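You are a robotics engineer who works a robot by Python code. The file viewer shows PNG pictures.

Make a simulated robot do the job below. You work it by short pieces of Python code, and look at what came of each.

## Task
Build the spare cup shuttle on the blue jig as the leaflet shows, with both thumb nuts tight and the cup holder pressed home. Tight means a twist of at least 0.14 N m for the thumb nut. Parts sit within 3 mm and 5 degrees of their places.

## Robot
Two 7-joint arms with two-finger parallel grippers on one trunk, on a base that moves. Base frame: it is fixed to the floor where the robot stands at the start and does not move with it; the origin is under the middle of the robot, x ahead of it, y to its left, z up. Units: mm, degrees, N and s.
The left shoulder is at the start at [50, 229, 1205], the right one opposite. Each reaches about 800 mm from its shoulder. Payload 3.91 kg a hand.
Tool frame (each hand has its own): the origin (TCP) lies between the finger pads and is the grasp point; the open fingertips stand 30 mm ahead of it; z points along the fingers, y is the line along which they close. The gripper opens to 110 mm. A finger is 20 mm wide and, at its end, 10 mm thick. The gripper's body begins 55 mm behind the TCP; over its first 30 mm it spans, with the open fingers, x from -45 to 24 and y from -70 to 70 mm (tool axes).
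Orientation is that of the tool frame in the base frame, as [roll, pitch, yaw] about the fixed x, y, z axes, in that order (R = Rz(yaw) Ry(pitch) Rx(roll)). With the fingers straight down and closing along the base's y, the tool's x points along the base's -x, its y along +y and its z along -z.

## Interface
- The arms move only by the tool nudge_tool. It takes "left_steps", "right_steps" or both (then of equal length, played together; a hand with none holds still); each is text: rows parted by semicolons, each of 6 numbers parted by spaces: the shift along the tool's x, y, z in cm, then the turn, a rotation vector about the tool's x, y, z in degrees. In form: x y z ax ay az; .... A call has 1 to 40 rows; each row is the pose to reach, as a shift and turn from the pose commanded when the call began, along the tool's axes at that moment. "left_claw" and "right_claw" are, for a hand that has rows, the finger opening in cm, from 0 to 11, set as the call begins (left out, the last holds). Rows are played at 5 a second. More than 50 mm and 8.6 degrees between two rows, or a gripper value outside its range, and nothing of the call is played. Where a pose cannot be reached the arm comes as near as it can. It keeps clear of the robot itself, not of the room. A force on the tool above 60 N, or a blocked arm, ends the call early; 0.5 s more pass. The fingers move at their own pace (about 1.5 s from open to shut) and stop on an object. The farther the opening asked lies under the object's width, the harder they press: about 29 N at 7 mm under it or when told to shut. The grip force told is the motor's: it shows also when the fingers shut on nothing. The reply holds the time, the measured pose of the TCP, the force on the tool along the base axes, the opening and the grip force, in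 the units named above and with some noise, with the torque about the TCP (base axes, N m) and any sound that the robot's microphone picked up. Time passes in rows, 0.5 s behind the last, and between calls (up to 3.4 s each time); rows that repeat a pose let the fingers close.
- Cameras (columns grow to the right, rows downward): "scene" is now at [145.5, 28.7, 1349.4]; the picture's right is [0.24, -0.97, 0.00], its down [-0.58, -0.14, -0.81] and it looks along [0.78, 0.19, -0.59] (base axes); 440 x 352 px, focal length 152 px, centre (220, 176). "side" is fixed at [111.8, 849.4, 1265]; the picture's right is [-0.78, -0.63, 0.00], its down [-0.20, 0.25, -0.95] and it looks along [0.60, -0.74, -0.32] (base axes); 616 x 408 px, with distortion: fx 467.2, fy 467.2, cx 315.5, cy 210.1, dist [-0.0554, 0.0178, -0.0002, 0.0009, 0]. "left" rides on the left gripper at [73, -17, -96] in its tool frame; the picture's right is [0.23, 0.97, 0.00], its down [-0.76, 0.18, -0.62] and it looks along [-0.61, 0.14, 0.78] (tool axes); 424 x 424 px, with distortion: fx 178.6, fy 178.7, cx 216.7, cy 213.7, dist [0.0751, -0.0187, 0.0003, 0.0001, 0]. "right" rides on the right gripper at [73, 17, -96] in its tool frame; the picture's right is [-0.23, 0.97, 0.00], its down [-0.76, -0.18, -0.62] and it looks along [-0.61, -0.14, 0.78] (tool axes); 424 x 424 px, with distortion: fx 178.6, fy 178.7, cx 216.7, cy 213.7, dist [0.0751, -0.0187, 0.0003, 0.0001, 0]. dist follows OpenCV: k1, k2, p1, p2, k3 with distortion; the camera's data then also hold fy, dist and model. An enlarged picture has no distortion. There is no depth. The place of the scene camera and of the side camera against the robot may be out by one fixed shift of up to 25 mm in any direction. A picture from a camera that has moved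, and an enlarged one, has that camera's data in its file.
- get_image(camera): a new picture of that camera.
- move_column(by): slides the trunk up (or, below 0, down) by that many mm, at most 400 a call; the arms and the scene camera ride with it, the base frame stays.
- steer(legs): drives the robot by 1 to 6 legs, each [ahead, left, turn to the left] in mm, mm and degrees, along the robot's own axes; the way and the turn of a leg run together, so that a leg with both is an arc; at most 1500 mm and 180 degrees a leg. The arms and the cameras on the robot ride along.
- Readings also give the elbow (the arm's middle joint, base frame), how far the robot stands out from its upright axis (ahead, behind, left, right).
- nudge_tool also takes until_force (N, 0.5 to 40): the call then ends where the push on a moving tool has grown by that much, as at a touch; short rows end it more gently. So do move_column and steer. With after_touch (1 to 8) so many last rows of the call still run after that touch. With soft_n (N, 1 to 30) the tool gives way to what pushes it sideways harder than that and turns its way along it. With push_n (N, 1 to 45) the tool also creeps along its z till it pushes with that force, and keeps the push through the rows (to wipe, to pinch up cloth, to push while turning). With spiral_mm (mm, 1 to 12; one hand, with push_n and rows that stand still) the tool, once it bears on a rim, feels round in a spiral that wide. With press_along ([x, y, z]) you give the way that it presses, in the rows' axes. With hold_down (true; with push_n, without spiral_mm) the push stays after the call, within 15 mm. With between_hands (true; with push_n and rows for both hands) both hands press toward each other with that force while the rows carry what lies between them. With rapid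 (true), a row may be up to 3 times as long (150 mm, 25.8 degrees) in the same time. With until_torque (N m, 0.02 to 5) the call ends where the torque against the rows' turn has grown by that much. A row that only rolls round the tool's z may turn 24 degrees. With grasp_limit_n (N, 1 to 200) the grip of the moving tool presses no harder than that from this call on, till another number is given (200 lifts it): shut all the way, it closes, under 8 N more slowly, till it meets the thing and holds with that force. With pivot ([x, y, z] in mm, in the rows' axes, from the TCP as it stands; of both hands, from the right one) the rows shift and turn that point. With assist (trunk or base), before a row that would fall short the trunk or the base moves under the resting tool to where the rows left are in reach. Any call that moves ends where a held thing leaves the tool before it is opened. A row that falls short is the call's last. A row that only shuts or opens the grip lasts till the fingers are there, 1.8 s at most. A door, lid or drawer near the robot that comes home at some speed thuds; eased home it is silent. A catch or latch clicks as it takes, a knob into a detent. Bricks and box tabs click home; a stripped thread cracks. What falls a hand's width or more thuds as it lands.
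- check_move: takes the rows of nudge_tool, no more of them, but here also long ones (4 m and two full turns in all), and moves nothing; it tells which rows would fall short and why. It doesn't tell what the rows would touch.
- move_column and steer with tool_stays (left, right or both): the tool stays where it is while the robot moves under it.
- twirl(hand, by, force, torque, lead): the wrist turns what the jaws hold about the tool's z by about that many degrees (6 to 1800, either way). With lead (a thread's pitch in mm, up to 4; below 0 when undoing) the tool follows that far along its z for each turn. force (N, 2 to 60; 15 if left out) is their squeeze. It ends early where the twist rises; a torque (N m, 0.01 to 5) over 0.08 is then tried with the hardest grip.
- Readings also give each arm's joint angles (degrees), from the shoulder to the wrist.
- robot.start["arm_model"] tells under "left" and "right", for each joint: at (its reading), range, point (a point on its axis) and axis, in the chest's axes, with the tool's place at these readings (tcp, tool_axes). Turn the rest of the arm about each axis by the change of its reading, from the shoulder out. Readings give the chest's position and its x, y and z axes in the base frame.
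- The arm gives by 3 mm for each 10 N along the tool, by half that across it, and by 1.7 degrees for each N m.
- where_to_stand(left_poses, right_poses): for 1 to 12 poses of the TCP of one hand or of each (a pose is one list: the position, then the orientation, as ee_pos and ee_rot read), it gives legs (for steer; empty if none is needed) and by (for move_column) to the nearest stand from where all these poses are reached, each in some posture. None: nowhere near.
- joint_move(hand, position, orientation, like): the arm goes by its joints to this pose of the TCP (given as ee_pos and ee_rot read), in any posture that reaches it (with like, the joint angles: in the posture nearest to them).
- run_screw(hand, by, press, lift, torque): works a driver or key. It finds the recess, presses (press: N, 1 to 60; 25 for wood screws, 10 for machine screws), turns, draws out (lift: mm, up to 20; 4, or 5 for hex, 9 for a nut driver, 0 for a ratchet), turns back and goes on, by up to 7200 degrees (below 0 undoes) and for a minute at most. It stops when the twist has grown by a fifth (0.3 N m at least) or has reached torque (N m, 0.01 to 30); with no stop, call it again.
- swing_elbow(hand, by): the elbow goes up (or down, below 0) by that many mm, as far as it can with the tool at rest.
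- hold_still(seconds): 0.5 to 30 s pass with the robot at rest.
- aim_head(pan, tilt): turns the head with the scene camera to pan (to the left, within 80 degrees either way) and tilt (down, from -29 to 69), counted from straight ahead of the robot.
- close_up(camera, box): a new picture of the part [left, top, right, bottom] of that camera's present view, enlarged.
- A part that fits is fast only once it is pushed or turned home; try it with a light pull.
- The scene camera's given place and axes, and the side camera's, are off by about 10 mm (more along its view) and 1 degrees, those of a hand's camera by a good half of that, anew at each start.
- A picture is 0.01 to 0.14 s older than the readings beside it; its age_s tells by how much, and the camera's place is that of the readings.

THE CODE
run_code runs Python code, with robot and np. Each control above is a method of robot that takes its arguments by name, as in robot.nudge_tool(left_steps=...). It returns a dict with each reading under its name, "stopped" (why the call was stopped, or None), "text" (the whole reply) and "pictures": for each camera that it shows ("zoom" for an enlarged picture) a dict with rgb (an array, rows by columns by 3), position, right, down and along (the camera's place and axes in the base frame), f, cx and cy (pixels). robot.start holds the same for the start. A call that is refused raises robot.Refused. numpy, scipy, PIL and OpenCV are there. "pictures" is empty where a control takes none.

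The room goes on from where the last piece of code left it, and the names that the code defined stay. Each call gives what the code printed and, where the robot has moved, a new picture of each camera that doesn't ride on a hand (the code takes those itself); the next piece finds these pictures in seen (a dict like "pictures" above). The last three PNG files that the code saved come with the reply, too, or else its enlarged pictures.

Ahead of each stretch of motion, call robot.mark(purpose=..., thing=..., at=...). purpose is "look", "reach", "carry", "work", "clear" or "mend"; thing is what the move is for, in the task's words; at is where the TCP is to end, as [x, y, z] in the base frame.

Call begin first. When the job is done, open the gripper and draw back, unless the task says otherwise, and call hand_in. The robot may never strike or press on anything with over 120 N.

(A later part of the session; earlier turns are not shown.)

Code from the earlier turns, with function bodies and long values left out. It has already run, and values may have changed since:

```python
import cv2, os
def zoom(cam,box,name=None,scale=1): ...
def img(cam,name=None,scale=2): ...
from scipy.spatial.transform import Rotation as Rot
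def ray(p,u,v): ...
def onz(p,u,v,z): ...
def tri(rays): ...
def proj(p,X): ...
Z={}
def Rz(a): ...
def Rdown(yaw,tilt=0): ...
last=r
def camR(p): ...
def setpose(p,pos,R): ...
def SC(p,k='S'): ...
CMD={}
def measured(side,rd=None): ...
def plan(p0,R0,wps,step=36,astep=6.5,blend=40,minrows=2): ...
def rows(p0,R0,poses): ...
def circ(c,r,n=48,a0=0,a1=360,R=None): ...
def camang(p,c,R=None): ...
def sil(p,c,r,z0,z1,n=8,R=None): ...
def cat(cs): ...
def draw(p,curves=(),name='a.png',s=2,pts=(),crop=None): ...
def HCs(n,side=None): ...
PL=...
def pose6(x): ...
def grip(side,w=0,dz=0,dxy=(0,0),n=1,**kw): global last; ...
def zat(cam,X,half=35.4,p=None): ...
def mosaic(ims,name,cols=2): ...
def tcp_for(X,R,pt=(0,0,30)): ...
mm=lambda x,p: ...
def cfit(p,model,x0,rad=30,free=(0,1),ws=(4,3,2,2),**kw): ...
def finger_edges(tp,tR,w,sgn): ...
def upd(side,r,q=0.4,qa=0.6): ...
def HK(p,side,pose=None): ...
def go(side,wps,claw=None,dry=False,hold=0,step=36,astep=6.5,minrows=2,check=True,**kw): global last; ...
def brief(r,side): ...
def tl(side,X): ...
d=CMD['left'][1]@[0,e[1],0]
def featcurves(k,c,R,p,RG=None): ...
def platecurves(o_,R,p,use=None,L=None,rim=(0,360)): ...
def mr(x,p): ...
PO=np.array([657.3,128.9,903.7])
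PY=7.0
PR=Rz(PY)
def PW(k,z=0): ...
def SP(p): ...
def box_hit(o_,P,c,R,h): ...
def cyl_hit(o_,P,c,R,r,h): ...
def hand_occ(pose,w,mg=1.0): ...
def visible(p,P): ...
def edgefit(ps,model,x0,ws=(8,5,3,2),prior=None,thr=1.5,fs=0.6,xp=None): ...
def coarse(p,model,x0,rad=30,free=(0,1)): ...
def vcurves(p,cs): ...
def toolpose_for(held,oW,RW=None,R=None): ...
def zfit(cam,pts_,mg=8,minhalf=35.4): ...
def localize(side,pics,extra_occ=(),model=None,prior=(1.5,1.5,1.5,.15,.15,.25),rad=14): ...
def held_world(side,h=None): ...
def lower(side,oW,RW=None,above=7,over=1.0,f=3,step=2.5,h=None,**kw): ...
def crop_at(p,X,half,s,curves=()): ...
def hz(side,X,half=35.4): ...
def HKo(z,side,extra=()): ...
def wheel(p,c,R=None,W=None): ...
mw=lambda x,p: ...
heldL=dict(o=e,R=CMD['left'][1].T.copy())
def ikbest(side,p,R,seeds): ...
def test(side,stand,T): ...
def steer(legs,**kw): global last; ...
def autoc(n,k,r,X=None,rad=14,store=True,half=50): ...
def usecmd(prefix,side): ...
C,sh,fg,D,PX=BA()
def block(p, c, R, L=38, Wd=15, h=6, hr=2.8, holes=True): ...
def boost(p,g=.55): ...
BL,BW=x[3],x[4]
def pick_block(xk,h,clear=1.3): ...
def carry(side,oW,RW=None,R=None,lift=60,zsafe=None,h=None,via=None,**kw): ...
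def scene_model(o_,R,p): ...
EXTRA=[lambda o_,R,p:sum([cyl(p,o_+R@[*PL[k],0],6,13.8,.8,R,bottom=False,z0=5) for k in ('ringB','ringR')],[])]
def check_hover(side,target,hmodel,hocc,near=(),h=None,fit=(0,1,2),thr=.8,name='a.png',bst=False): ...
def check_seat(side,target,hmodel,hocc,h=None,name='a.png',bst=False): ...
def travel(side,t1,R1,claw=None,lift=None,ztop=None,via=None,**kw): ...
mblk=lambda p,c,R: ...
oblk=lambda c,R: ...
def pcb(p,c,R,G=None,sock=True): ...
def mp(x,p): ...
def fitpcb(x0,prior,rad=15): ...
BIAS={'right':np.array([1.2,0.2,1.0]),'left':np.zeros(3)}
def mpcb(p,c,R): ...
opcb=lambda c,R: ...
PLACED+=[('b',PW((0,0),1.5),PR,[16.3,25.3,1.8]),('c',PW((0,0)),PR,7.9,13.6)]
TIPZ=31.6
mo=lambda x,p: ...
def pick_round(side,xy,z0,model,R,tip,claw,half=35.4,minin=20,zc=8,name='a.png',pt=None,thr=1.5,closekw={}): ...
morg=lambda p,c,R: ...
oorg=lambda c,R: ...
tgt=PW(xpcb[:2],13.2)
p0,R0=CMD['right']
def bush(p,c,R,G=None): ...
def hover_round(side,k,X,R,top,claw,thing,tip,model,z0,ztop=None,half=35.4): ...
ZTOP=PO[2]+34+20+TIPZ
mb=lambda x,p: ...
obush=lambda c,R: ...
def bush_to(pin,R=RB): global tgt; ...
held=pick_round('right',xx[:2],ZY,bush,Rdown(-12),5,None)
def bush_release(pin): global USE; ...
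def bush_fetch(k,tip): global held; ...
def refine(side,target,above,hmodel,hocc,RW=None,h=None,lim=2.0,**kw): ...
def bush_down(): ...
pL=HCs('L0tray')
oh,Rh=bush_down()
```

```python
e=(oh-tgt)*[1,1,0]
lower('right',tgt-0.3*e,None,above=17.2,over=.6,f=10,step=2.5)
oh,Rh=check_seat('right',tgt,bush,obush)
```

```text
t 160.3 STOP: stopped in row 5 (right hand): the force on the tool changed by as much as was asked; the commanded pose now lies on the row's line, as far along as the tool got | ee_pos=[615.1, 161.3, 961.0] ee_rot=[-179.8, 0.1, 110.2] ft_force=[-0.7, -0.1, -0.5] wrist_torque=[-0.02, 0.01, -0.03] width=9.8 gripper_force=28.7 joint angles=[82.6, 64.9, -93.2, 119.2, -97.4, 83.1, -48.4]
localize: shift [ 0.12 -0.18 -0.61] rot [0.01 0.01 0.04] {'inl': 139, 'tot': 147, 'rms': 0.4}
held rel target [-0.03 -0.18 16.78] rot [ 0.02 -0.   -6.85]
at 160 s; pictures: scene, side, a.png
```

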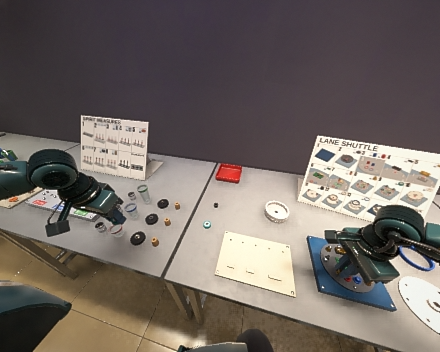

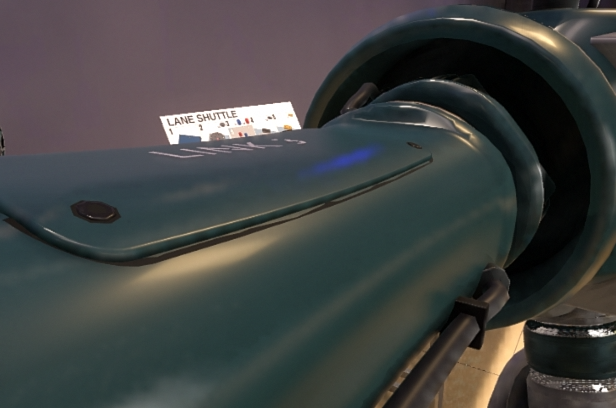

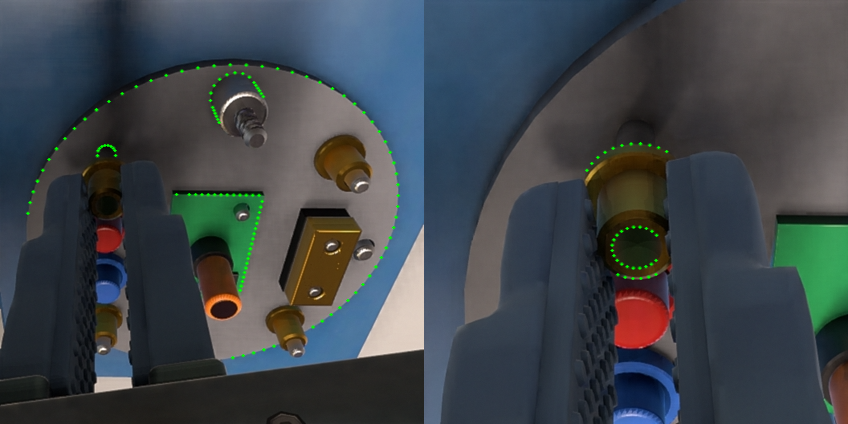

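```python
def scene_cam(X,extra=(),side='right',half=29.4):
    za=zfit('scene',circ(PO,70)[0]);p=SC(za,'C');p['occ']=hand_occ(CMD[side],last[side+'_width'],2)+PLACED+list(extra)
    md=lambda x,p:scene_model(*pose6(x),p);x0=np.r_[PO,0,0,PY]
    x=coarse(p,md,x0,14);x,i=edgefit(p,md,x,ws=(4,3,2,2),prior=[2,2,2,.1,.1,.2],xp=x0);o_,R=pose6(x);A=PR@R.T;print('scene',x-x0,i)
    zb=zat('scene',X,half);q=SC(zb,'C');q=setpose(q,PO+A@(q['position']-o_),A@camR(q));q['occ']=hand_occ(CMD[side],last[side+'_width'],.3)+list(extra);return q
q=scene_cam(oh);tp,tR=CMD['right']
z=hz('right',oh+[0,0,4]);p=HKo(z,'right')
u,v=proj(q,oh)[0]*6;cr=(int(u-330),int(v-330),int(u+330),int(v+330))
mosaic([draw(boost(q),[],None,6,crop=cr),draw(boost(q),bush(q,oh,Rh)+featcurves('wp',tgt,PR,q)+finger_edges(tp,tR,9.8,-1),None,6,crop=cr)],'a.png')
mosaic([draw(boost(p),[],None,4,crop=(500,400,1200,1300)),draw(boost(p),bush(p,oh,Rh)+featcurves('wp',tgt,PR,p),None,4,crop=(500,400,1200,1300))],'b.png')
```

```text
scene [ 0.62  1.58  0.99 -0.02  0.01  0.05] {'inl': 131, 'tot': 141, 'rms': 0.29}
at 160 s; pictures: a.png, b.png
```

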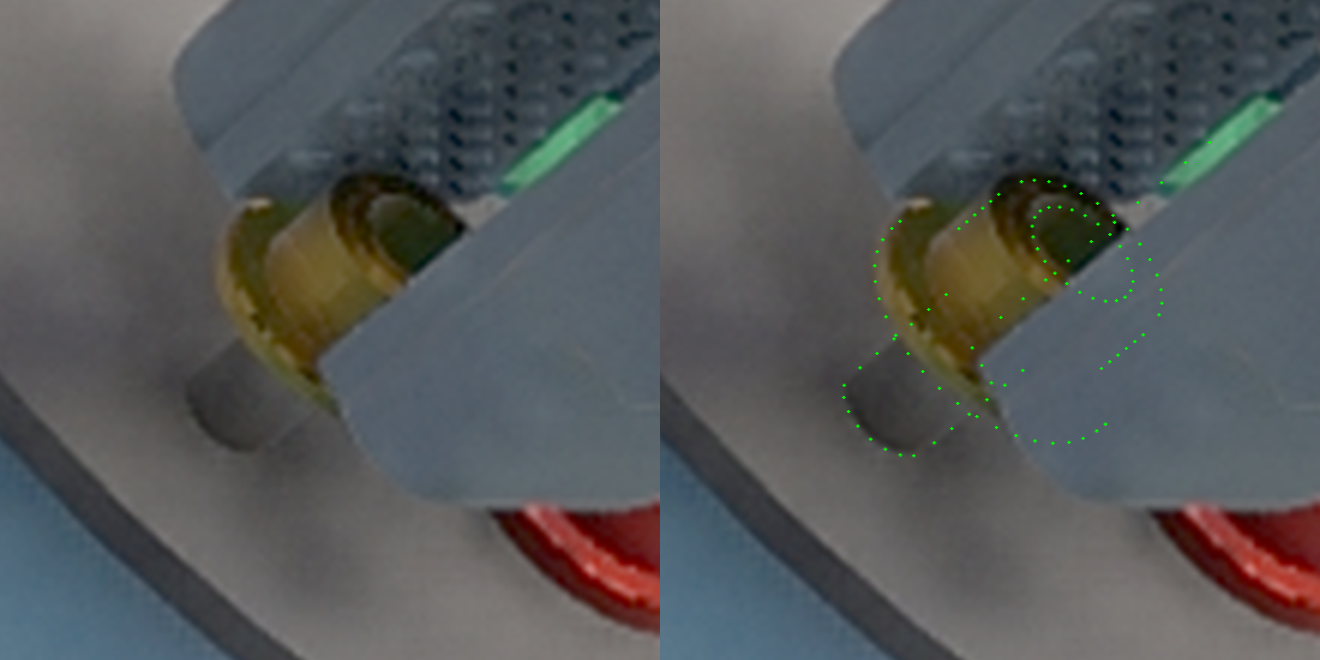

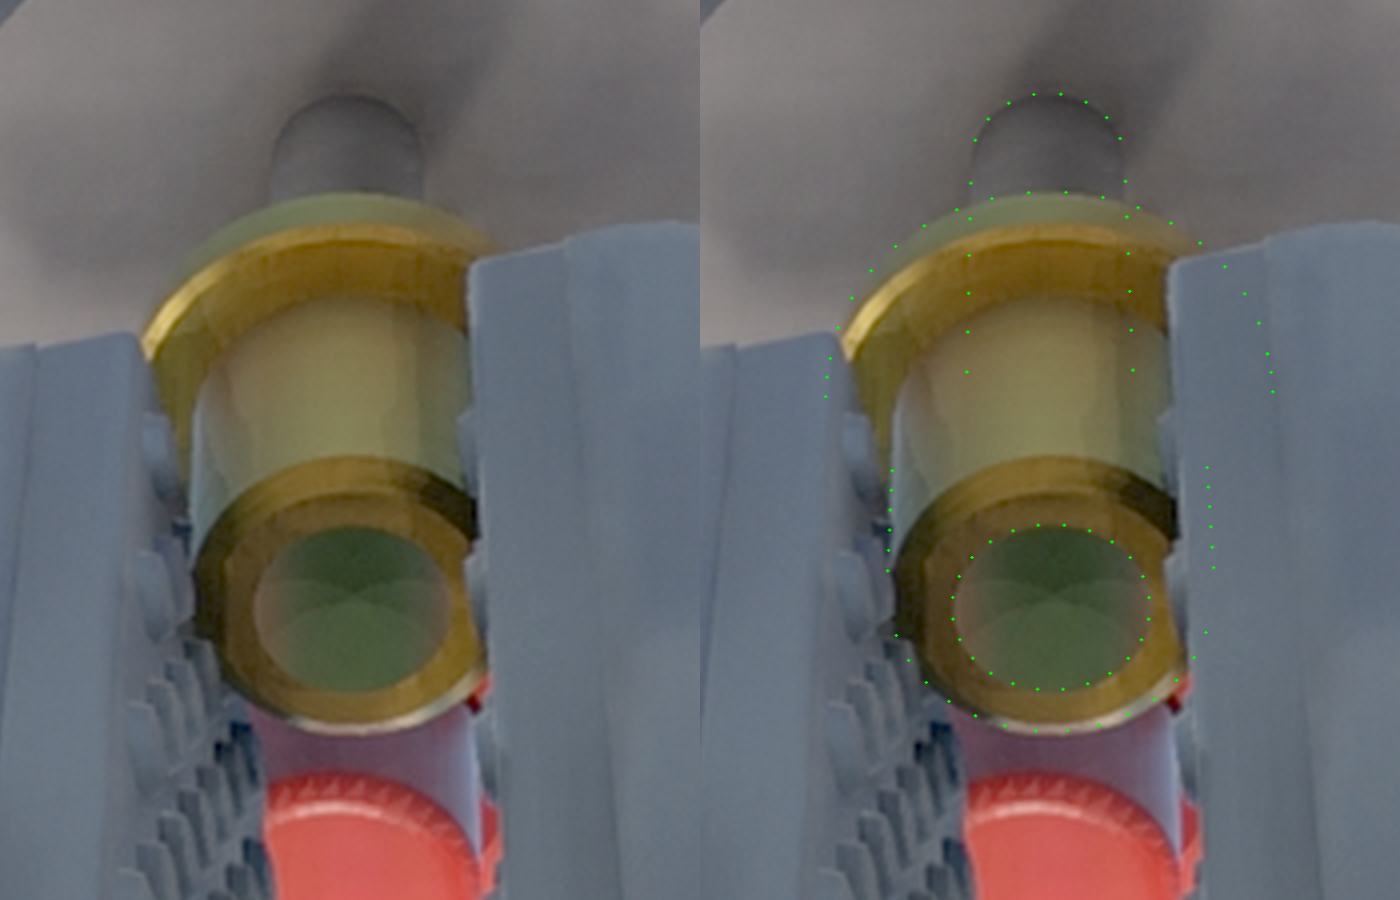

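```python
def joint(ps,hmodel,oh,Rh,prior=(2,2,2)):
    md=lambda x,p:hmodel(p,oh+x,Rh);x,i=edgefit(ps,md,np.zeros(3),ws=(4,3,2,2),prior=prior,thr=.8);return x,i
def bush2(p,c,R):
    a=camang(p,c,R);return bush(p,c,R)+[circ(c+R[:,2]*13.7,5.5,14,a-75,a+75,R),circ(c+R[:,2]*14.5,4.65,24,R=R)]
# along the hand camera's ray only
d=oh+[0,0,7]-p['position'];d/=np.linalg.norm(d)
for s0 in (0,-1,-2):
    x,i=edgefit(q,lambda x,p:bush(p,oh+d*x[0],Rh),[s0],ws=(3,2,2),thr=.8);print(s0,x,i,PR.T@(oh+d*x[0]-tgt))
draw(boost(q),vcurves(q,bush(q,oh+d*x[0],Rh))+featcurves('wp',tgt,PR,q),'a.png',6,crop=cr);
```

```text
0 [-1.97] {'inl': 22, 'tot': 27, 'rms': 0.4} [-0.06  0.86 18.45]
-1 [-1.96] {'inl': 22, 'tot': 27, 'rms': 0.41} [-0.06  0.86 18.45]
-2 [-1.97] {'inl': 22, 'tot': 27, 'rms': 0.4} [-0.06  0.86 18.45]
at 160 s; pictures: a.png
```

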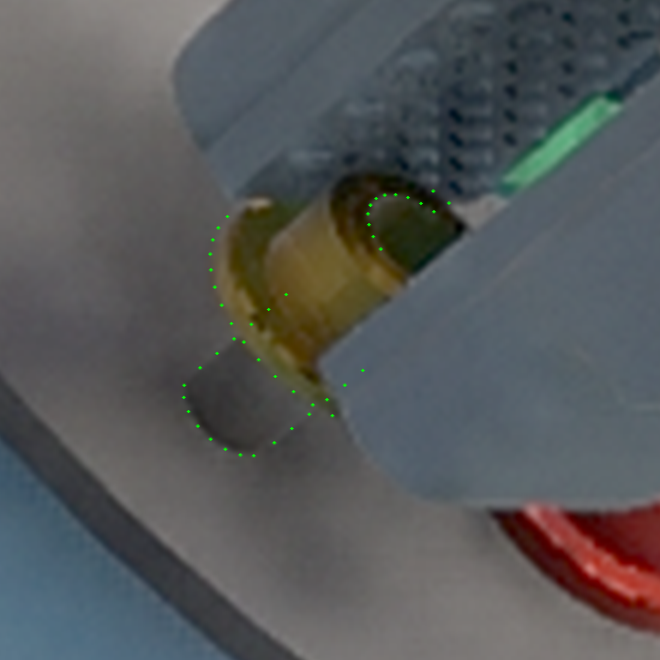

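```python
tp,tR=CMD['right'];held['o']=tR.T@(oh+d*(-1.97)-tp)
lower('right',tgt,None,above=18.5,over=.6,f=10,step=2.5)
oh,Rh=check_seat('right',tgt,bush,obush)
```

```text
t 162.6  | ee_pos=[614.4, 161.2, 942.3] ee_rot=[-179.8, 0.1, 110.2] ft_force=[0.6, -1.1, 3.3] wrist_torque=[0.02, 0.04, 0.0] width=9.8 gripper_force=28.8 joint angles=[80.5, 64.5, -94.1, 118.4, -99.6, 80.9, -48.4]
   reading-cmd [ 0.1 -0.2  1.3]
localize: shift [-0.12  0.53  0.89] rot [ 0.04 -0.04  0.  ] {'inl': 116, 'tot': 121, 'rms': 0.38}
held rel target [-0.04  0.52  0.54] rot [ 0.04 -0.   -6.86]
at 163 s; pictures: scene, side, a.png
```

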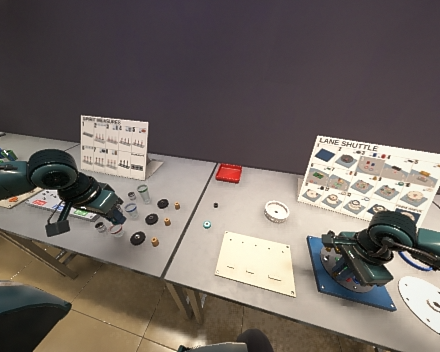

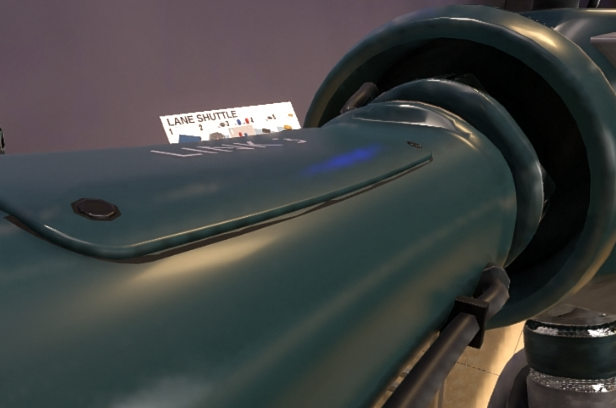

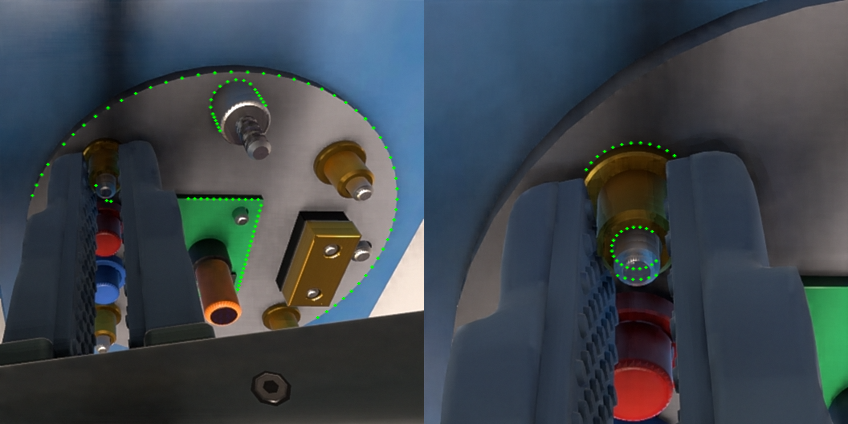

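```python
bush_release('wp_nl')
p0,R0=CMD['right']
r=go('right',[(p0+[0,0,48],R0,22),(p0+[25,-45,70],Rdown(-70))],step=30)
robot.mark(purpose='carry',thing='wheel',at=(PW('wp_fl')+[0,0,36]).round().tolist())
x_,y_,h_=last['robot x, y, heading'];d=Rz(-h_)@[250-x_,160-y_,0];print(d)
r=steer([[d[0],d[1],0]])
zs=zoom('side',[283,208,385,276],'a.png',2)
```

```text
t 163.2  | ee_pos=[614.1, 161.9, 941.6] ee_rot=[-179.8, 0.1, 110.2] ft_force=[0.2, -0.1, 0.0] wrist_torque=[0.02, 0.0, -0.02] width=18.9 gripper_force=0.1 joint angles=[80.4, 64.5, -94.2, 118.4, -99.7, 80.8, -48.3]
t 164.7  | ee_pos=[640.9, 116.2, 1011.5] ee_rot=[-179.9, -0.1, 109.8] ft_force=[-0.6, 0.2, 0.2] wrist_torque=[-0.01, 0.03, 0.01] width=18.9 gripper_force=0.0 joint angles=[86.9, 69.7, -88.0, 113.9, -91.2, 89.6, -58.5]
   reading-cmd [ 0.6  0.  -0.9]
[  22.17 -227.38    0.  ]
['time: 167.4', 'left_ee_pos: [527.5, 579.2, 1044.7]', 'left_ee_rot: [-179.8, 12.1, -172.6]', 'left_ft_force: [-0.6, -0.8, -0.9]', 'left_wrist_torque: [-0.05, 0.0, -0.04]', 'left_width: 28.4', 'left_gripper_force: 28.5', 'left_elbow: [214.1, 697.8, 1247.4]', 'right_ee_pos: [691.2, -105.4, 1012.3]', 'right_ee_rot: [-179.8, 0.0, 109.8]', 'right_ft_force: [-0.6, -0.8, 1.2]', 'right_wrist_torque: [0.01, -0.02, -0.01]', 'right_width: 18.9', 'right_gripper_force: 0.0', 'right_elbow: [487.8, -329.0, 1205.4]', 'trunk travel left (down, up): [-431.0, 72.0]', 'robot x, y, heading: [248.1, 159.4, 7.1]', 'stands out: [464.0, 295.0, 603.0, 575.0]', 'chest position: [249.6, 161.3, 1211.0]']
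at 167 s; pictures: scene, side, a.png
```

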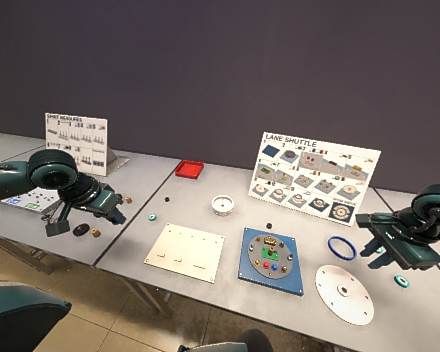

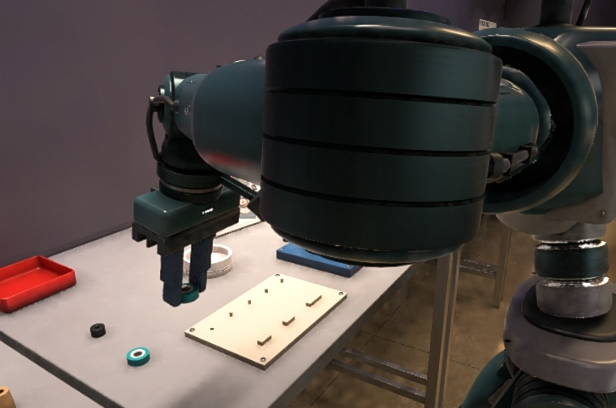

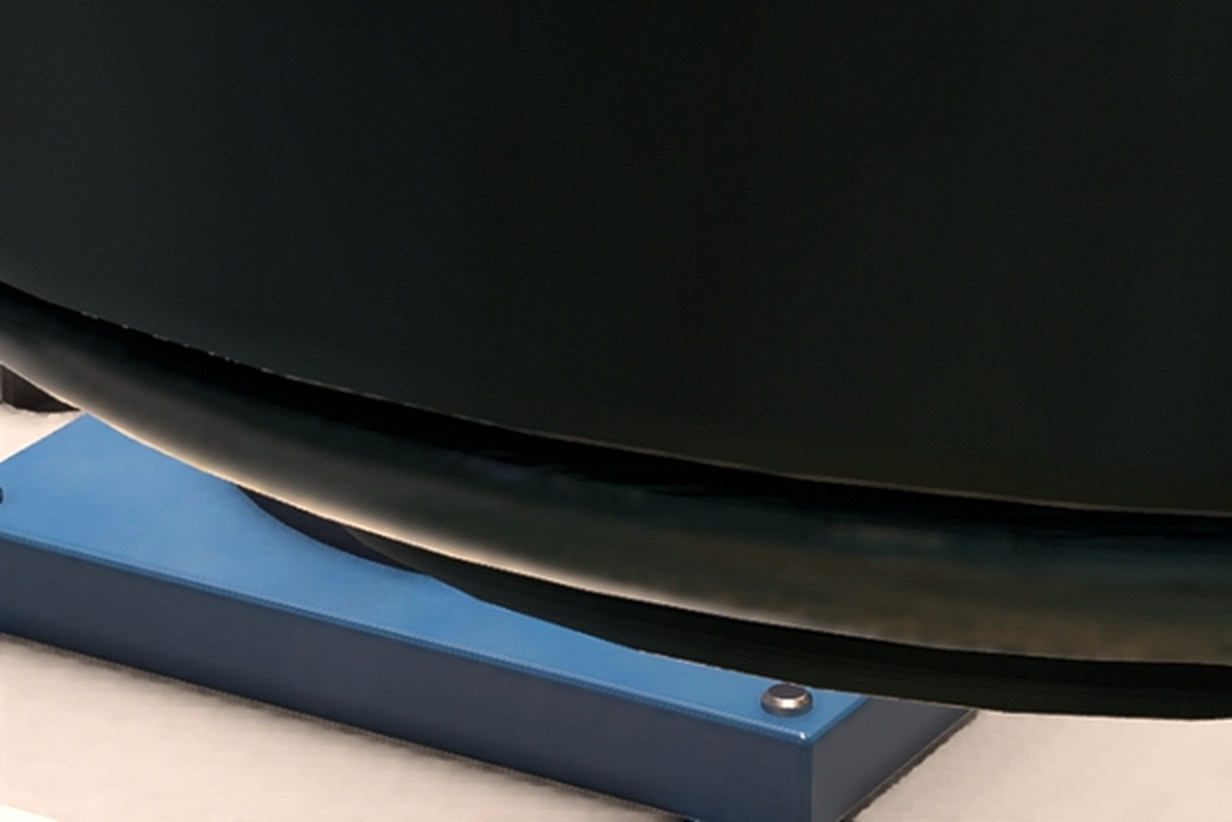

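```python
zc=zfit('scene',circ(PO+[0,0,10],75)[0],minhalf=29.4);draw(zc,[],'c.png',2)
EXTRA.append(lambda o_,R,p:block(p,o_+R@[39.88,0,6.1],R,BL,BW,8.2,holes=False)[:0]+sum([[circ(o_+R@[*PL[k],.25],7.95,12,camang(p,o_+R@[*PL[k],0],R)-70,camang(p,o_+R@[*PL[k],0],R)+70,R)]+sil(p,o_+R@[*PL[k],0],5.5,6,13.5,4,R)+sil(p,o_+R@[*PL[k],0],3,15,18.3,2,R) for k in BUSHED],[]))
EXTRA.append(lambda o_,R,p:sil(p,o_,6,14,32,6,R)+[circ(o_+R[:,2]*33.3,4.44,16,R=R)])
BUSHED=['wp_fl','wp_fr','wp_nl','wp_nr']
PLACED[:]=[(c[0],c[1],c[2],c[3]-.45,c[4]-.4) if c[0]=='c' else c for c in PLACED]
mwh=lambda p,c,R:wheel(p,c,R);owh=lambda c,R:[('c',c,R,15.4,11.4)]
held=heldL;tgt=PW('wp_fl',2.5)
t1,R1=toolpose_for(held,PW('wp_fl',23.5),Rz(-86))
wp=[(np.array([640,370,1035.]),Rdown(-45,12),120),(t1+[0,0,45],R1,25),(t1,R1)]
r=go('left',wp,hold=2)
pa,pb=check_hover('left',tgt,mwh,owh,fit=(0,1))
```

```text
t 171.5  | ee_pos=[692.3, 177.9, 961.1] ee_rot=[-180.0, 11.9, 96.7] ft_force=[-0.5, -0.3, 0.6] wrist_torque=[0.02, 0.02, 0.02] width=28.4 gripper_force=28.5 joint angles=[64.9, 12.0, -70.0, 90.8, 68.9, -92.1, -18.3]
   reading-cmd [ 1.2 -0.5  0.2]
localize: shift [ 0.2   0.07 -0.77] rot [ 0.13 -0.05 -0.09] {'inl': 258, 'tot': 290, 'rms': 0.4}
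held refit [-0.03 -0.01  0.  ] {'inl': 56, 'tot': 73, 'rms': 0.47}
held rel target [ 0.97 -0.31 20.35] rot [  0.05   0.15 -93.22]
at 172 s; pictures: scene, side, c.png, a.png
```

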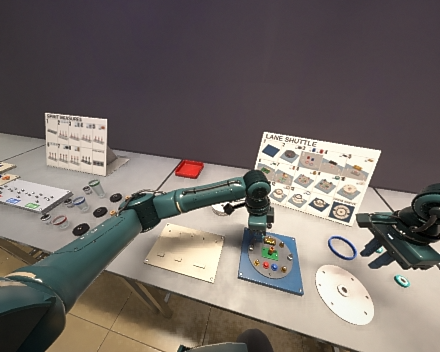

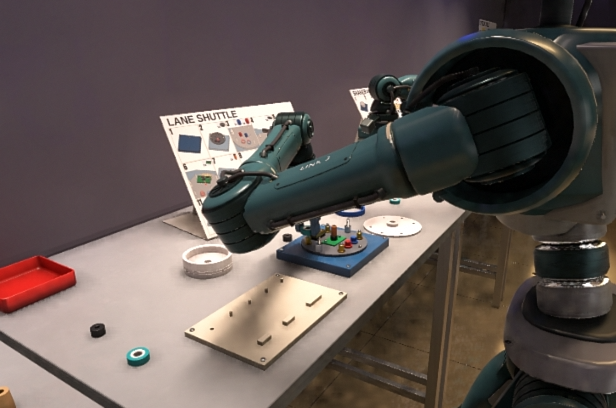

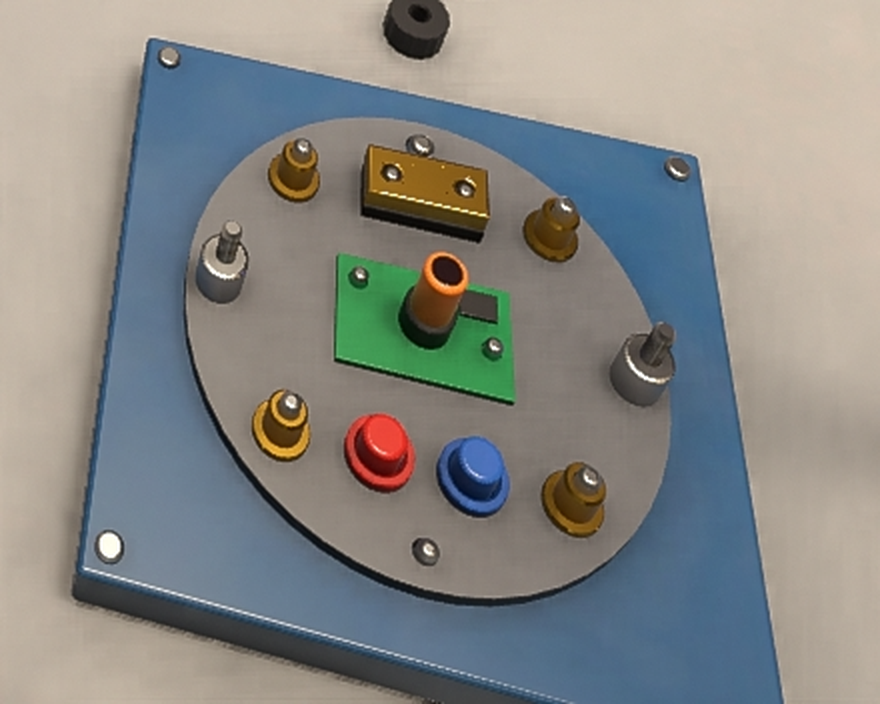

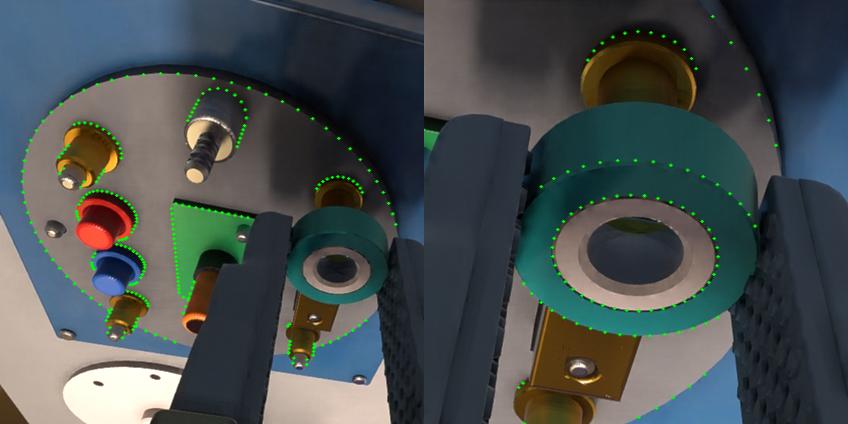

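```python
def aux_cam(cam,X,extra=(),side='right',half=None):
    k='C' if cam=='scene' else 'S';half=half or (29.4 if cam=='scene' else 34)
    za=zfit(cam,circ(PO,70)[0],minhalf=half);p=SC(za,k) if k=='C' else SP(za);p['occ']=hand_occ(CMD[side],last[side+'_width'],2)+PLACED+list(extra)
    md=lambda x,p:scene_model(*pose6(x),p);x0=np.r_[PO,0,0,PY]
    x=coarse(p,md,x0,14 if k=='C' else 4);x,i=edgefit(p,md,x,ws=(4,3,2,2),prior=[1,1,1,.1,.1,.2],xp=x0);o_,R=pose6(x);A=PR@R.T;print(cam,(x-x0).round(2),i)
    zb=zat(cam,X,half);q=SC(zb,k) if k=='C' else SP(zb);q=setpose(q,PO+A@(q['position']-o_),A@camR(q));q['occ']=hand_occ(CMD[side],last[side+'_width'],.3)+list(extra);return q
def depth_fix(side,target,hmodel,hocc,cams=('scene',),h=None,tilt=False,name='b.png',half=170,apply=True,zc=6):
    h=h or held;oh,Rh=held_world(side,h)
    qs=[aux_cam(c,oh+[0,0,zc],hocc(oh,Rh),side) for c in cams]
    for q in qs: q['occ']=hand_occ(CMD[side],last[side+'_width'],.3)
    p=HKo(zfit(side,cat(hmodel(HK(img(side),side),oh,Rh))[0],mg=8),side)
    d=oh+[0,0,zc]-p['position'];d/=np.linalg.norm(d);e1=np.cross(d,[0,0,1]);e1/=np.linalg.norm(e1);e2=np.cross(d,e1);B=np.stack([d,e1,e2],1)
    P_=lambda x:(oh+B@x[:3],Rot.from_rotvec(np.radians([x[3],x[4],0])).as_matrix()@Rh)
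    md=lambda x,p:hmodel(p,*P_(x));tp_=1.5 if tilt else .01
    x,i=edgefit([p]+qs,md,np.zeros(5),ws=(4,3,2,2),prior=[2,1,1,tp_,tp_],thr=.8);o2,R2=P_(x);print('depth fix',x.round(2),i)
    if apply: tp,tR=CMD[side];h['o']=tR.T@(o2-tp);h['R']=tR.T@R2
    print('held rel target',PR.T@(o2-target),'axis',PR.T@R2[:,2])
    ims=[draw(p,vcurves(p,md(x,p)),None,1)]
    for q in qs:
        s=4;u,v=proj(q,o2+[0,0,zc])[0]*s;ims.append(draw(q,vcurves(q,md(x,q)),None,s,crop=(int(u-212),int(v-212),int(u+212),int(v+212))))
    mosaic(ims,name,3)
depth_fix('left',tgt,mwh,owh,('scene','side'),tilt=True,apply=False)
```

```text
scene [0.53 0.82 1.67 0.01 0.03 0.06] {'inl': 299, 'tot': 341, 'rms': 0.36}
side [ 0.53  0.11 -0.05 -0.05 -0.   -0.12] {'inl': 249, 'tot': 277, 'rms': 0.36}
depth fix [-0.11  0.04  0.08  0.36  0.25] {'inl': 123, 'tot': 136, 'rms': 0.45}
held rel target [ 0.91 -0.18 20.37] axis [ 0.   -0.01  1.  ]
at 172 s; pictures: b.png
```

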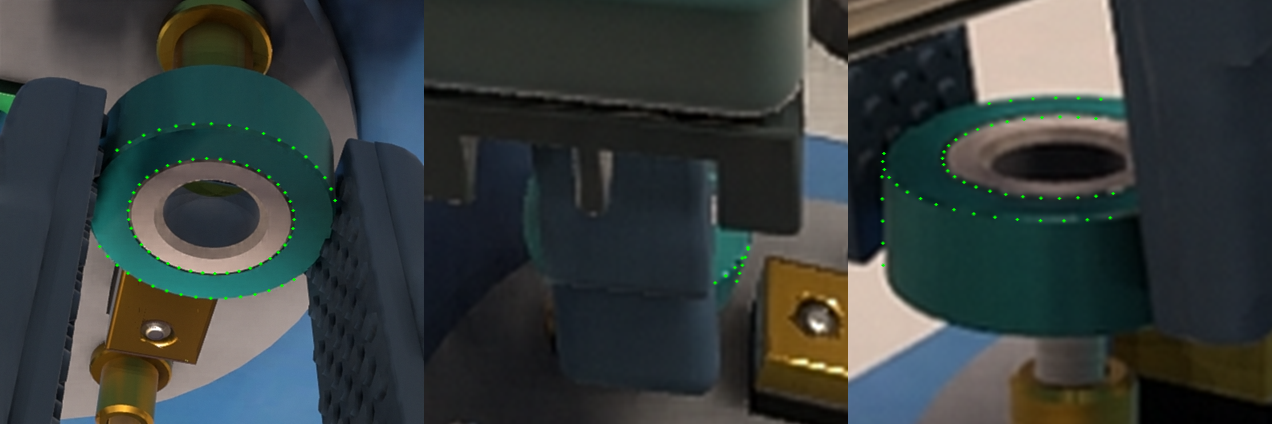

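```python
r=lower('left',tgt,None,above=16,over=.5,f=9,step=2.8)
oh,Rh=check_seat('left',tgt,mwh,owh)
```

```text
t 173.7  | ee_pos=[690.7, 176.8, 940.6] ee_rot=[-179.8, 12.0, 96.9] ft_force=[-0.2, 0.0, 0.2] wrist_torque=[-0.02, 0.02, 0.01] width=28.4 gripper_force=28.7 joint angles=[63.0, 12.2, -71.3, 90.4, 67.2, -90.1, -18.8]
   reading-cmd [-0.6 -0.7  1.8]
localize: shift [-0.74 -0.25  0.38] rot [0.09 0.08 0.09] {'inl': 193, 'tot': 225, 'rms': 0.41}
held rel target [-0.95 -0.24  0.22] rot [ -0.06   0.21 -93.11]
at 174 s; pictures: scene, side, a.png
```

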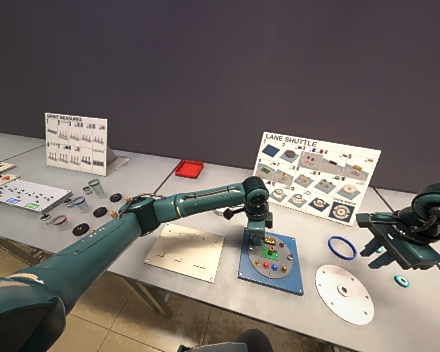

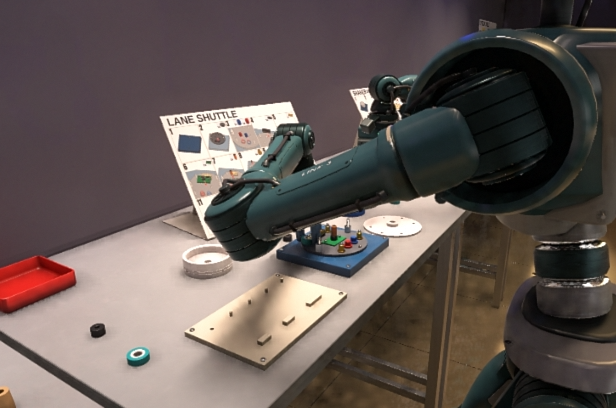

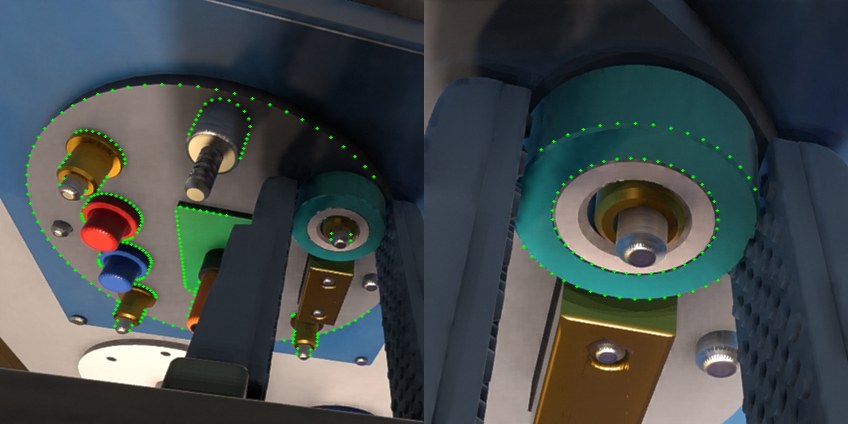

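```python
for k,a,b_,ex in [('w2',('L0tray',795,511),('S0left',688,648),0),('nut1',('L0tray',723,659),('S0left',490,520),0)]:
    X,e=tri([ray(HCs(a[0]),a[1]/2,a[2]/2),ray(SC(Z[b_[0]]),b_[1]/2,b_[2]/2)]);PX[k]=X;print(k,X,np.round(e,2))
ZT=877.6
def wheel_release(side,pin):
    robot.mark(purpose='clear',thing='wheel',at=(CMD[side][0]+[0,0,50]).round().tolist())
    grip(side,37,dz=0,n=1)
    PLACED.append(('c',PW(pin,2.5),PR,14.7,10.7));BUSHED.remove(pin);WHEELED.append(pin)
WHEELED=[]
EXTRA.append(lambda o_,R,p:sum([sil(p,o_+R@[*PL[k],0],3,15,18.3,3,R) for k in WHEELED],[]))
RW_=Rdown(-83)
def wheel_fetch(side,k,ztop=None):
    global held
    x,p=hover_round(side,k,PX[k],RW_,ZT+11+10,None,'wheel',2.6,mwh,ZT,ztop or ZTOP,half=40)
    assert np.linalg.norm(x-PX[k][:2])<4.5
    held=pick_round(side,x,ZT,mwh,RW_,2.6,None,half=42,minin=45)
def wheel_to(side,pin):
    global tgt
    tgt=PW(pin,2.5);robot.mark(purpose='carry',thing='wheel',at=(tgt+[0,0,34]).round().tolist())
    carry(side,PW(pin,23.5)+BIAS[side],R=RW_,hold=2,zsafe=PO[2]+54)
    check_hover(side,tgt,mwh,owh,fit=(0,1),name='b.png')
wheel_release('left','wp_fl');wheel_fetch('left','w2');wheel_to('left','wp_nl')
depth_fix('left',tgt,mwh,owh,('scene','side'),name='c.png')
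```

```text
w2 [647.89 589.8  887.6 ] [0.01 0.01]
nut1 [752.83 594.7  890.3 ] [0.33 0.33]
t 174.3  | ee_pos=[689.3, 175.9, 940.5] ee_rot=[-179.8, 12.0, 96.9] ft_force=[0.0, 0.5, 0.3] wrist_torque=[-0.02, 0.01, 0.01] width=37.4 gripper_force=0.1 joint angles=[62.9, 12.2, -71.3, 90.6, 67.2, -90.2, -18.6]
t 177.9  | ee_pos=[646.6, 590.1, 942.2] ee_rot=[180.0, 0.2, 97.1] ft_force=[0.4, -0.5, -0.6] wrist_torque=[-0.01, 0.0, -0.01] width=37.4 gripper_force=0.1 joint angles=[58.1, 66.2, -63.0, 97.7, 77.6, -89.0, -61.3]
   reading-cmd [-1.6  0.4 -1.7]
hover fit [646.69 589.69] [-1.2 -0.1] {'inl': 87, 'tot': 98, 'rms': 0.36}
t 179.2  | ee_pos=[644.9, 588.1, 911.1] ee_rot=[-179.9, 0.1, 97.1] ft_force=[0.5, -0.6, 0.2] wrist_torque=[0.0, -0.01, -0.02] width=37.4 gripper_force=0.1 joint angles=[55.1, 65.2, -64.2, 96.4, 75.6, -85.1, -61.5]
   reading-cmd [-1.8 -0.9 -0.8]
[646.79 590.33] {'inl': 81, 'tot': 98, 'rms': 0.45} [ 0.94  0.96 33.87]
t 180.0  | ee_pos=[646.9, 589.1, 911.5] ee_rot=[-179.9, 0.1, 97.1] ft_force=[-0.2, 0.5, -0.8] wrist_torque=[0.0, 0.01, -0.01] width=28.8 gripper_force=29.1 joint angles=[55.2, 65.0, -64.1, 96.2, 75.6, -85.3, -61.5]
[647.13 589.71] {'inl': 67, 'tot': 75, 'rms': 0.34} [ 0.28  0.26 33.87]
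t 183.9  | ee_pos=[613.5, 162.1, 960.2] ee_rot=[-179.9, 0.1, 97.1] ft_force=[1.0, -0.4, 0.8] wrist_torque=[0.0, 0.01, 0.02] width=28.8 gripper_force=29.1 joint angles=[72.3, 8.9, -83.3, 101.4, 73.5, -96.8, 0.5]
   reading-cmd [-0.1  0.1 -1.2]
localize: shift [ 0.66  0.39 -1.19] rot [ 0.14 -0.08  0.02] {'inl': 192, 'tot': 236, 'rms': 0.4}
held refit [-0.02 -0.04 -0.  ] {'inl': 67, 'tot': 75, 'rms': 0.34}
held rel target [ 0.66  0.33 19.09] rot [ 0.08 -0.08 -6.92]
scene [ 0.79  0.73  1.08  0.01 -0.03  0.05] {'inl': 102, 'tot': 110, 'rms': 0.31}
side [ 0.26  0.64  0.22 -0.02  0.01 -0.03] {'inl': 159, 'tot': 168, 'rms': 0.39}
depth fix [-1.41  0.01 -0.09  0.    0.  ] {'inl': 89, 'tot': 138, 'rms': 0.4}
held rel target [ 0.5   1.   20.33] axis [-0. -0.  1.]
at 184 s; pictures: scene, side, a.png, b.png, c.png
```

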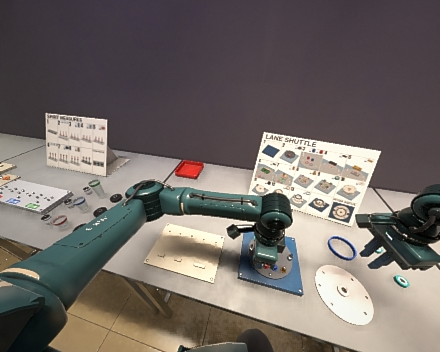

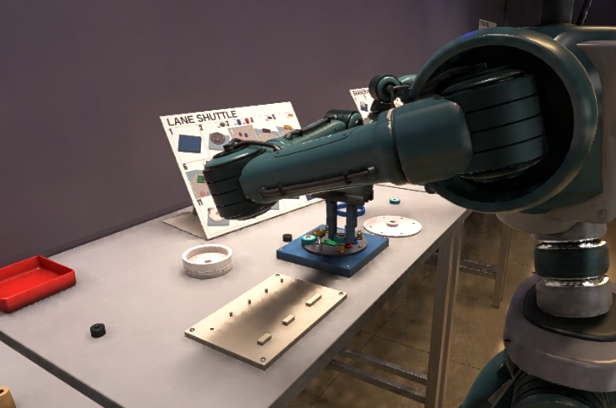

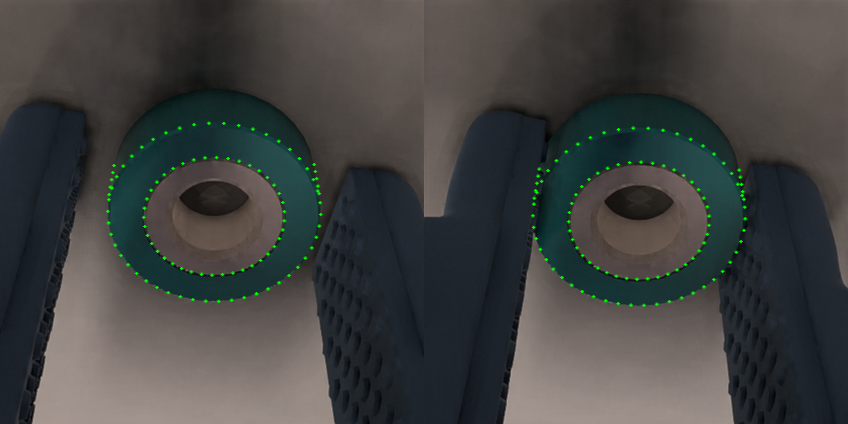

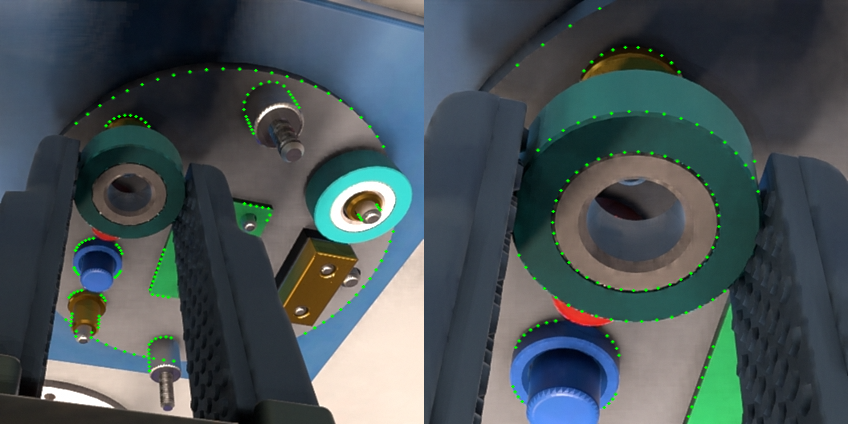

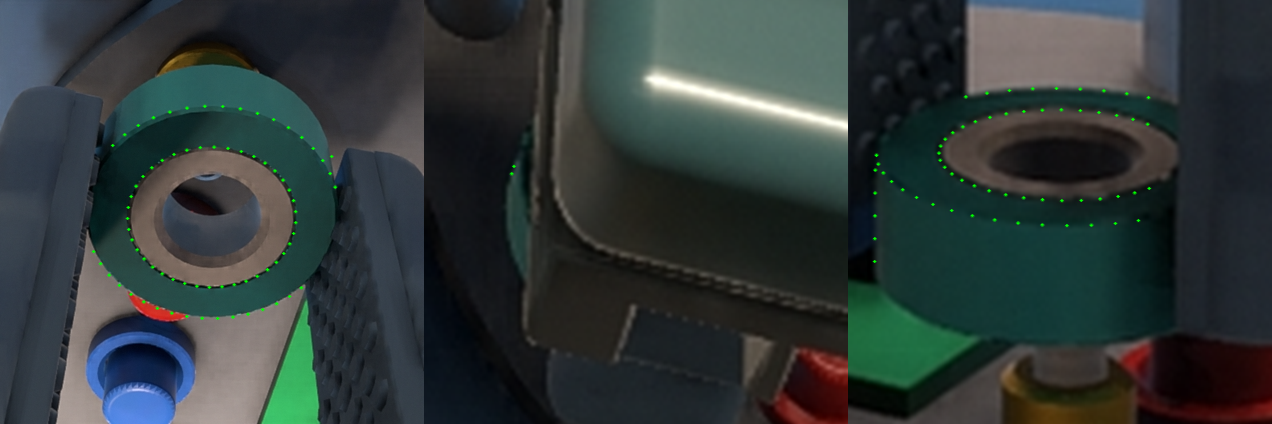

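```python
def wheel_down(side):
    lower(side,tgt,None,above=16,over=.6,f=9,step=2.8)
    return check_seat(side,tgt,mwh,owh)
oh,Rh=wheel_down('left')
```

```text
t 186.3  | ee_pos=[613.1, 161.5, 939.1] ee_rot=[-180.0, 0.1, 97.1] ft_force=[-1.2, 0.0, -0.5] wrist_torque=[0.02, 0.02, -0.02] width=28.8 gripper_force=29.0 joint angles=[70.5, 8.7, -85.0, 100.4, 71.3, -95.0, 0.0]
   reading-cmd [-0.8 -0.4  1.1]
localize: shift [-0.01 -0.43  0.77] rot [-0.03  0.02 -0.01] {'inl': 178, 'tot': 195, 'rms': 0.44}
held rel target [-0.23 -0.52  0.37] rot [ 0.01 -0.06 -6.94]
at 186 s; pictures: scene, side, a.png
```

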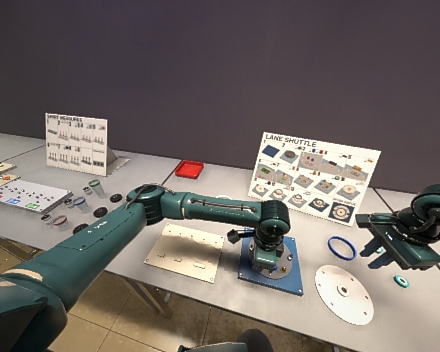

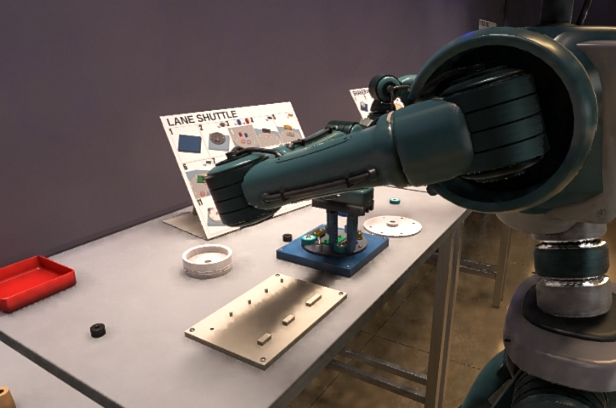

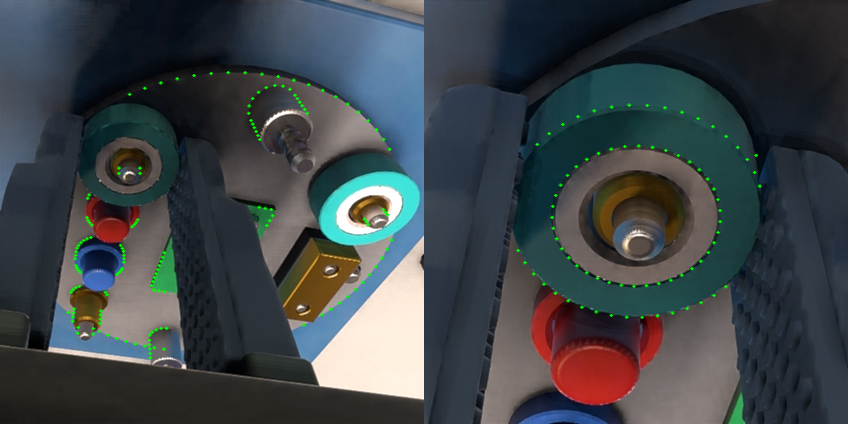

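```python
def go2(W,claws={},step=36):
    global last
    P={s:plan(*CMD[s],W[s],step) for s in W};n=max(len(v) for v in P.values())
    for s in W:
        st=step
        while len(P[s])<n-1 and st>12: st*=.9;q=plan(*CMD[s],W[s],st,6.5*st/step);P[s]=q if len(q)<=n else P[s]
        P[s]+=[P[s][-1]]*(n-len(P[s]))
    a={s+'_steps':rows(*CMD[s],P[s]) for s in W};c=robot.check_move(**a)
    if 'every row is in reach' not in c['text']: print('NOT RUN',c['text']);raise RuntimeError
    a.update({s+'_claw':v/10 for s,v in claws.items()});r=robot.nudge_tool(**a);last=r
    for s in W:
        brief(r,s);CMD[s]=P[s][-1]
        if r['stopped']: CMD[s]=measured(s)
        else: upd(s,r,.8)
    return r
wheel_release('left','wp_nl')
pL_,RL_=CMD['left'];Rn=Rdown(-40);hn=np.r_[PX['nut1'][:2],890.3+TIPZ+22]
h4=np.r_[PX['w4'][:2],ZT+21+TIPZ+13]
robot.mark(purpose='reach',thing='wheel',at=[*PX['w4'][:2].round().tolist(),912])
r=go2({'left':[(pL_+[0,0,68],RL_,25),(hn+[-10,-40,40],Rn,60),(hn,Rn)],'right':[(h4+[-3,15,40],RW_,40),(h4,RW_)]},{'right':38})
p=HKo(hz('right',[*PX['w4'][:2],885],40),'right');md=lambda x,p:mwh(p,np.array([x[0],x[1],ZT]),np.eye(3))
x,i=cfit(p,md,PX['w4'][:2],rad=24);print(x,x-PX['w4'][:2],i)
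assert i['inl']>60
held=pick_round('right',x,ZT,mwh,RW_,2.6,None,half=42,minin=45)
wheel_to('right','wp_nr')
depth_fix('right',tgt,mwh,owh,('scene','side'),name='c.png')
```

```text
t 186.9  | ee_pos=[613.1, 161.5, 939.0] ee_rot=[-180.0, 0.1, 97.2] ft_force=[-0.2, 0.8, -0.3] wrist_torque=[0.02, 0.01, 0.01] width=36.6 gripper_force=0.1 joint angles=[70.5, 8.7, -85.0, 100.4, 71.3, -95.0, 0.0]
t 190.7  | ee_pos=[754.0, 594.3, 944.7] ee_rot=[179.8, -0.1, 140.0] ft_force=[0.2, -0.8, 0.1] wrist_torque=[-0.02, 0.0, 0.01] width=36.6 gripper_force=0.0 joint angles=[71.4, 47.5, -72.6, 67.6, 77.0, -88.6, -28.9]
t 190.7  | ee_pos=[729.4, -247.6, 943.7] ee_rot=[179.9, -0.1, 97.2] ft_force=[0.7, -0.2, -0.2] wrist_torque=[-0.01, -0.02, 0.0] width=37.8 gripper_force=0.1 joint angles=[77.6, 76.8, -89.7, 92.6, -93.4, 78.3, -74.0]
[ 729.04 -249.73] [-1.36 -1.86] {'inl': 78, 'tot': 98, 'rms': 0.38}
t 192.0  | ee_pos=[730.1, -249.7, 910.2] ee_rot=[179.9, -0.1, 96.7] ft_force=[-0.6, 0.2, 0.3] wrist_torque=[0.01, 0.0, -0.02] width=37.8 gripper_force=0.1 joint angles=[74.0, 75.6, -91.0, 90.5, -94.2, 73.5, -74.1]
   reading-cmd [ 1.  -0.3 -1.2]
[ 729.33 -248.74] {'inl': 73, 'tot': 98, 'rms': 0.46} [ 1.12 -0.03 33.65]
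t 193.0  | ee_pos=[730.1, -249.8, 910.2] ee_rot=[179.8, -0.1, 96.7] ft_force=[0.7, 0.3, 0.4] wrist_torque=[0.0, -0.01, 0.0] width=28.7 gripper_force=28.8 joint angles=[74.0, 75.6, -90.9, 90.5, -94.2, 73.5, -74.1]
[ 729.16 -249.2 ] {'inl': 58, 'tot': 74, 'rms': 0.39} [ 0.69 -0.26 33.65]
t 196.5  | ee_pos=[624.2, 84.8, 960.0] ee_rot=[179.8, 0.1, 97.2] ft_force=[0.3, 0.4, 0.1] wrist_torque=[-0.01, -0.01, -0.01] width=28.7 gripper_force=29.0 joint angles=[81.0, 40.2, -91.8, 121.0, -100.0, 87.1, -8.8]
   reading-cmd [ 0.2 -0.8 -2. ]
localize: shift [-0.76  0.77 -1.21] rot [-0.14 -0.17  0.01] {'inl': 278, 'tot': 336, 'rms': 0.43}
held refit [0.04 0.01 0.  ] {'inl': 62, 'tot': 74, 'rms': 0.42}
held rel target [ 0.35  0.13 19.36] rot [-0.21 -0.23 -6.77]
scene [0.6  0.76 1.47 0.03 0.03 0.01] {'inl': 247, 'tot': 288, 'rms': 0.36}
side [ 0.4   0.32  0.08 -0.06  0.03 -0.11] {'inl': 207, 'tot': 236, 'rms': 0.42}
depth fix [-1.01 -0.02 -0.07  0.    0.  ] {'inl': 124, 'tot': 174, 'rms': 0.45}
held rel target [ 0.46  0.61 20.25] axis [-0.  0.  1.]
at 197 s; pictures: scene, side, a.png, b.png, c.png
```

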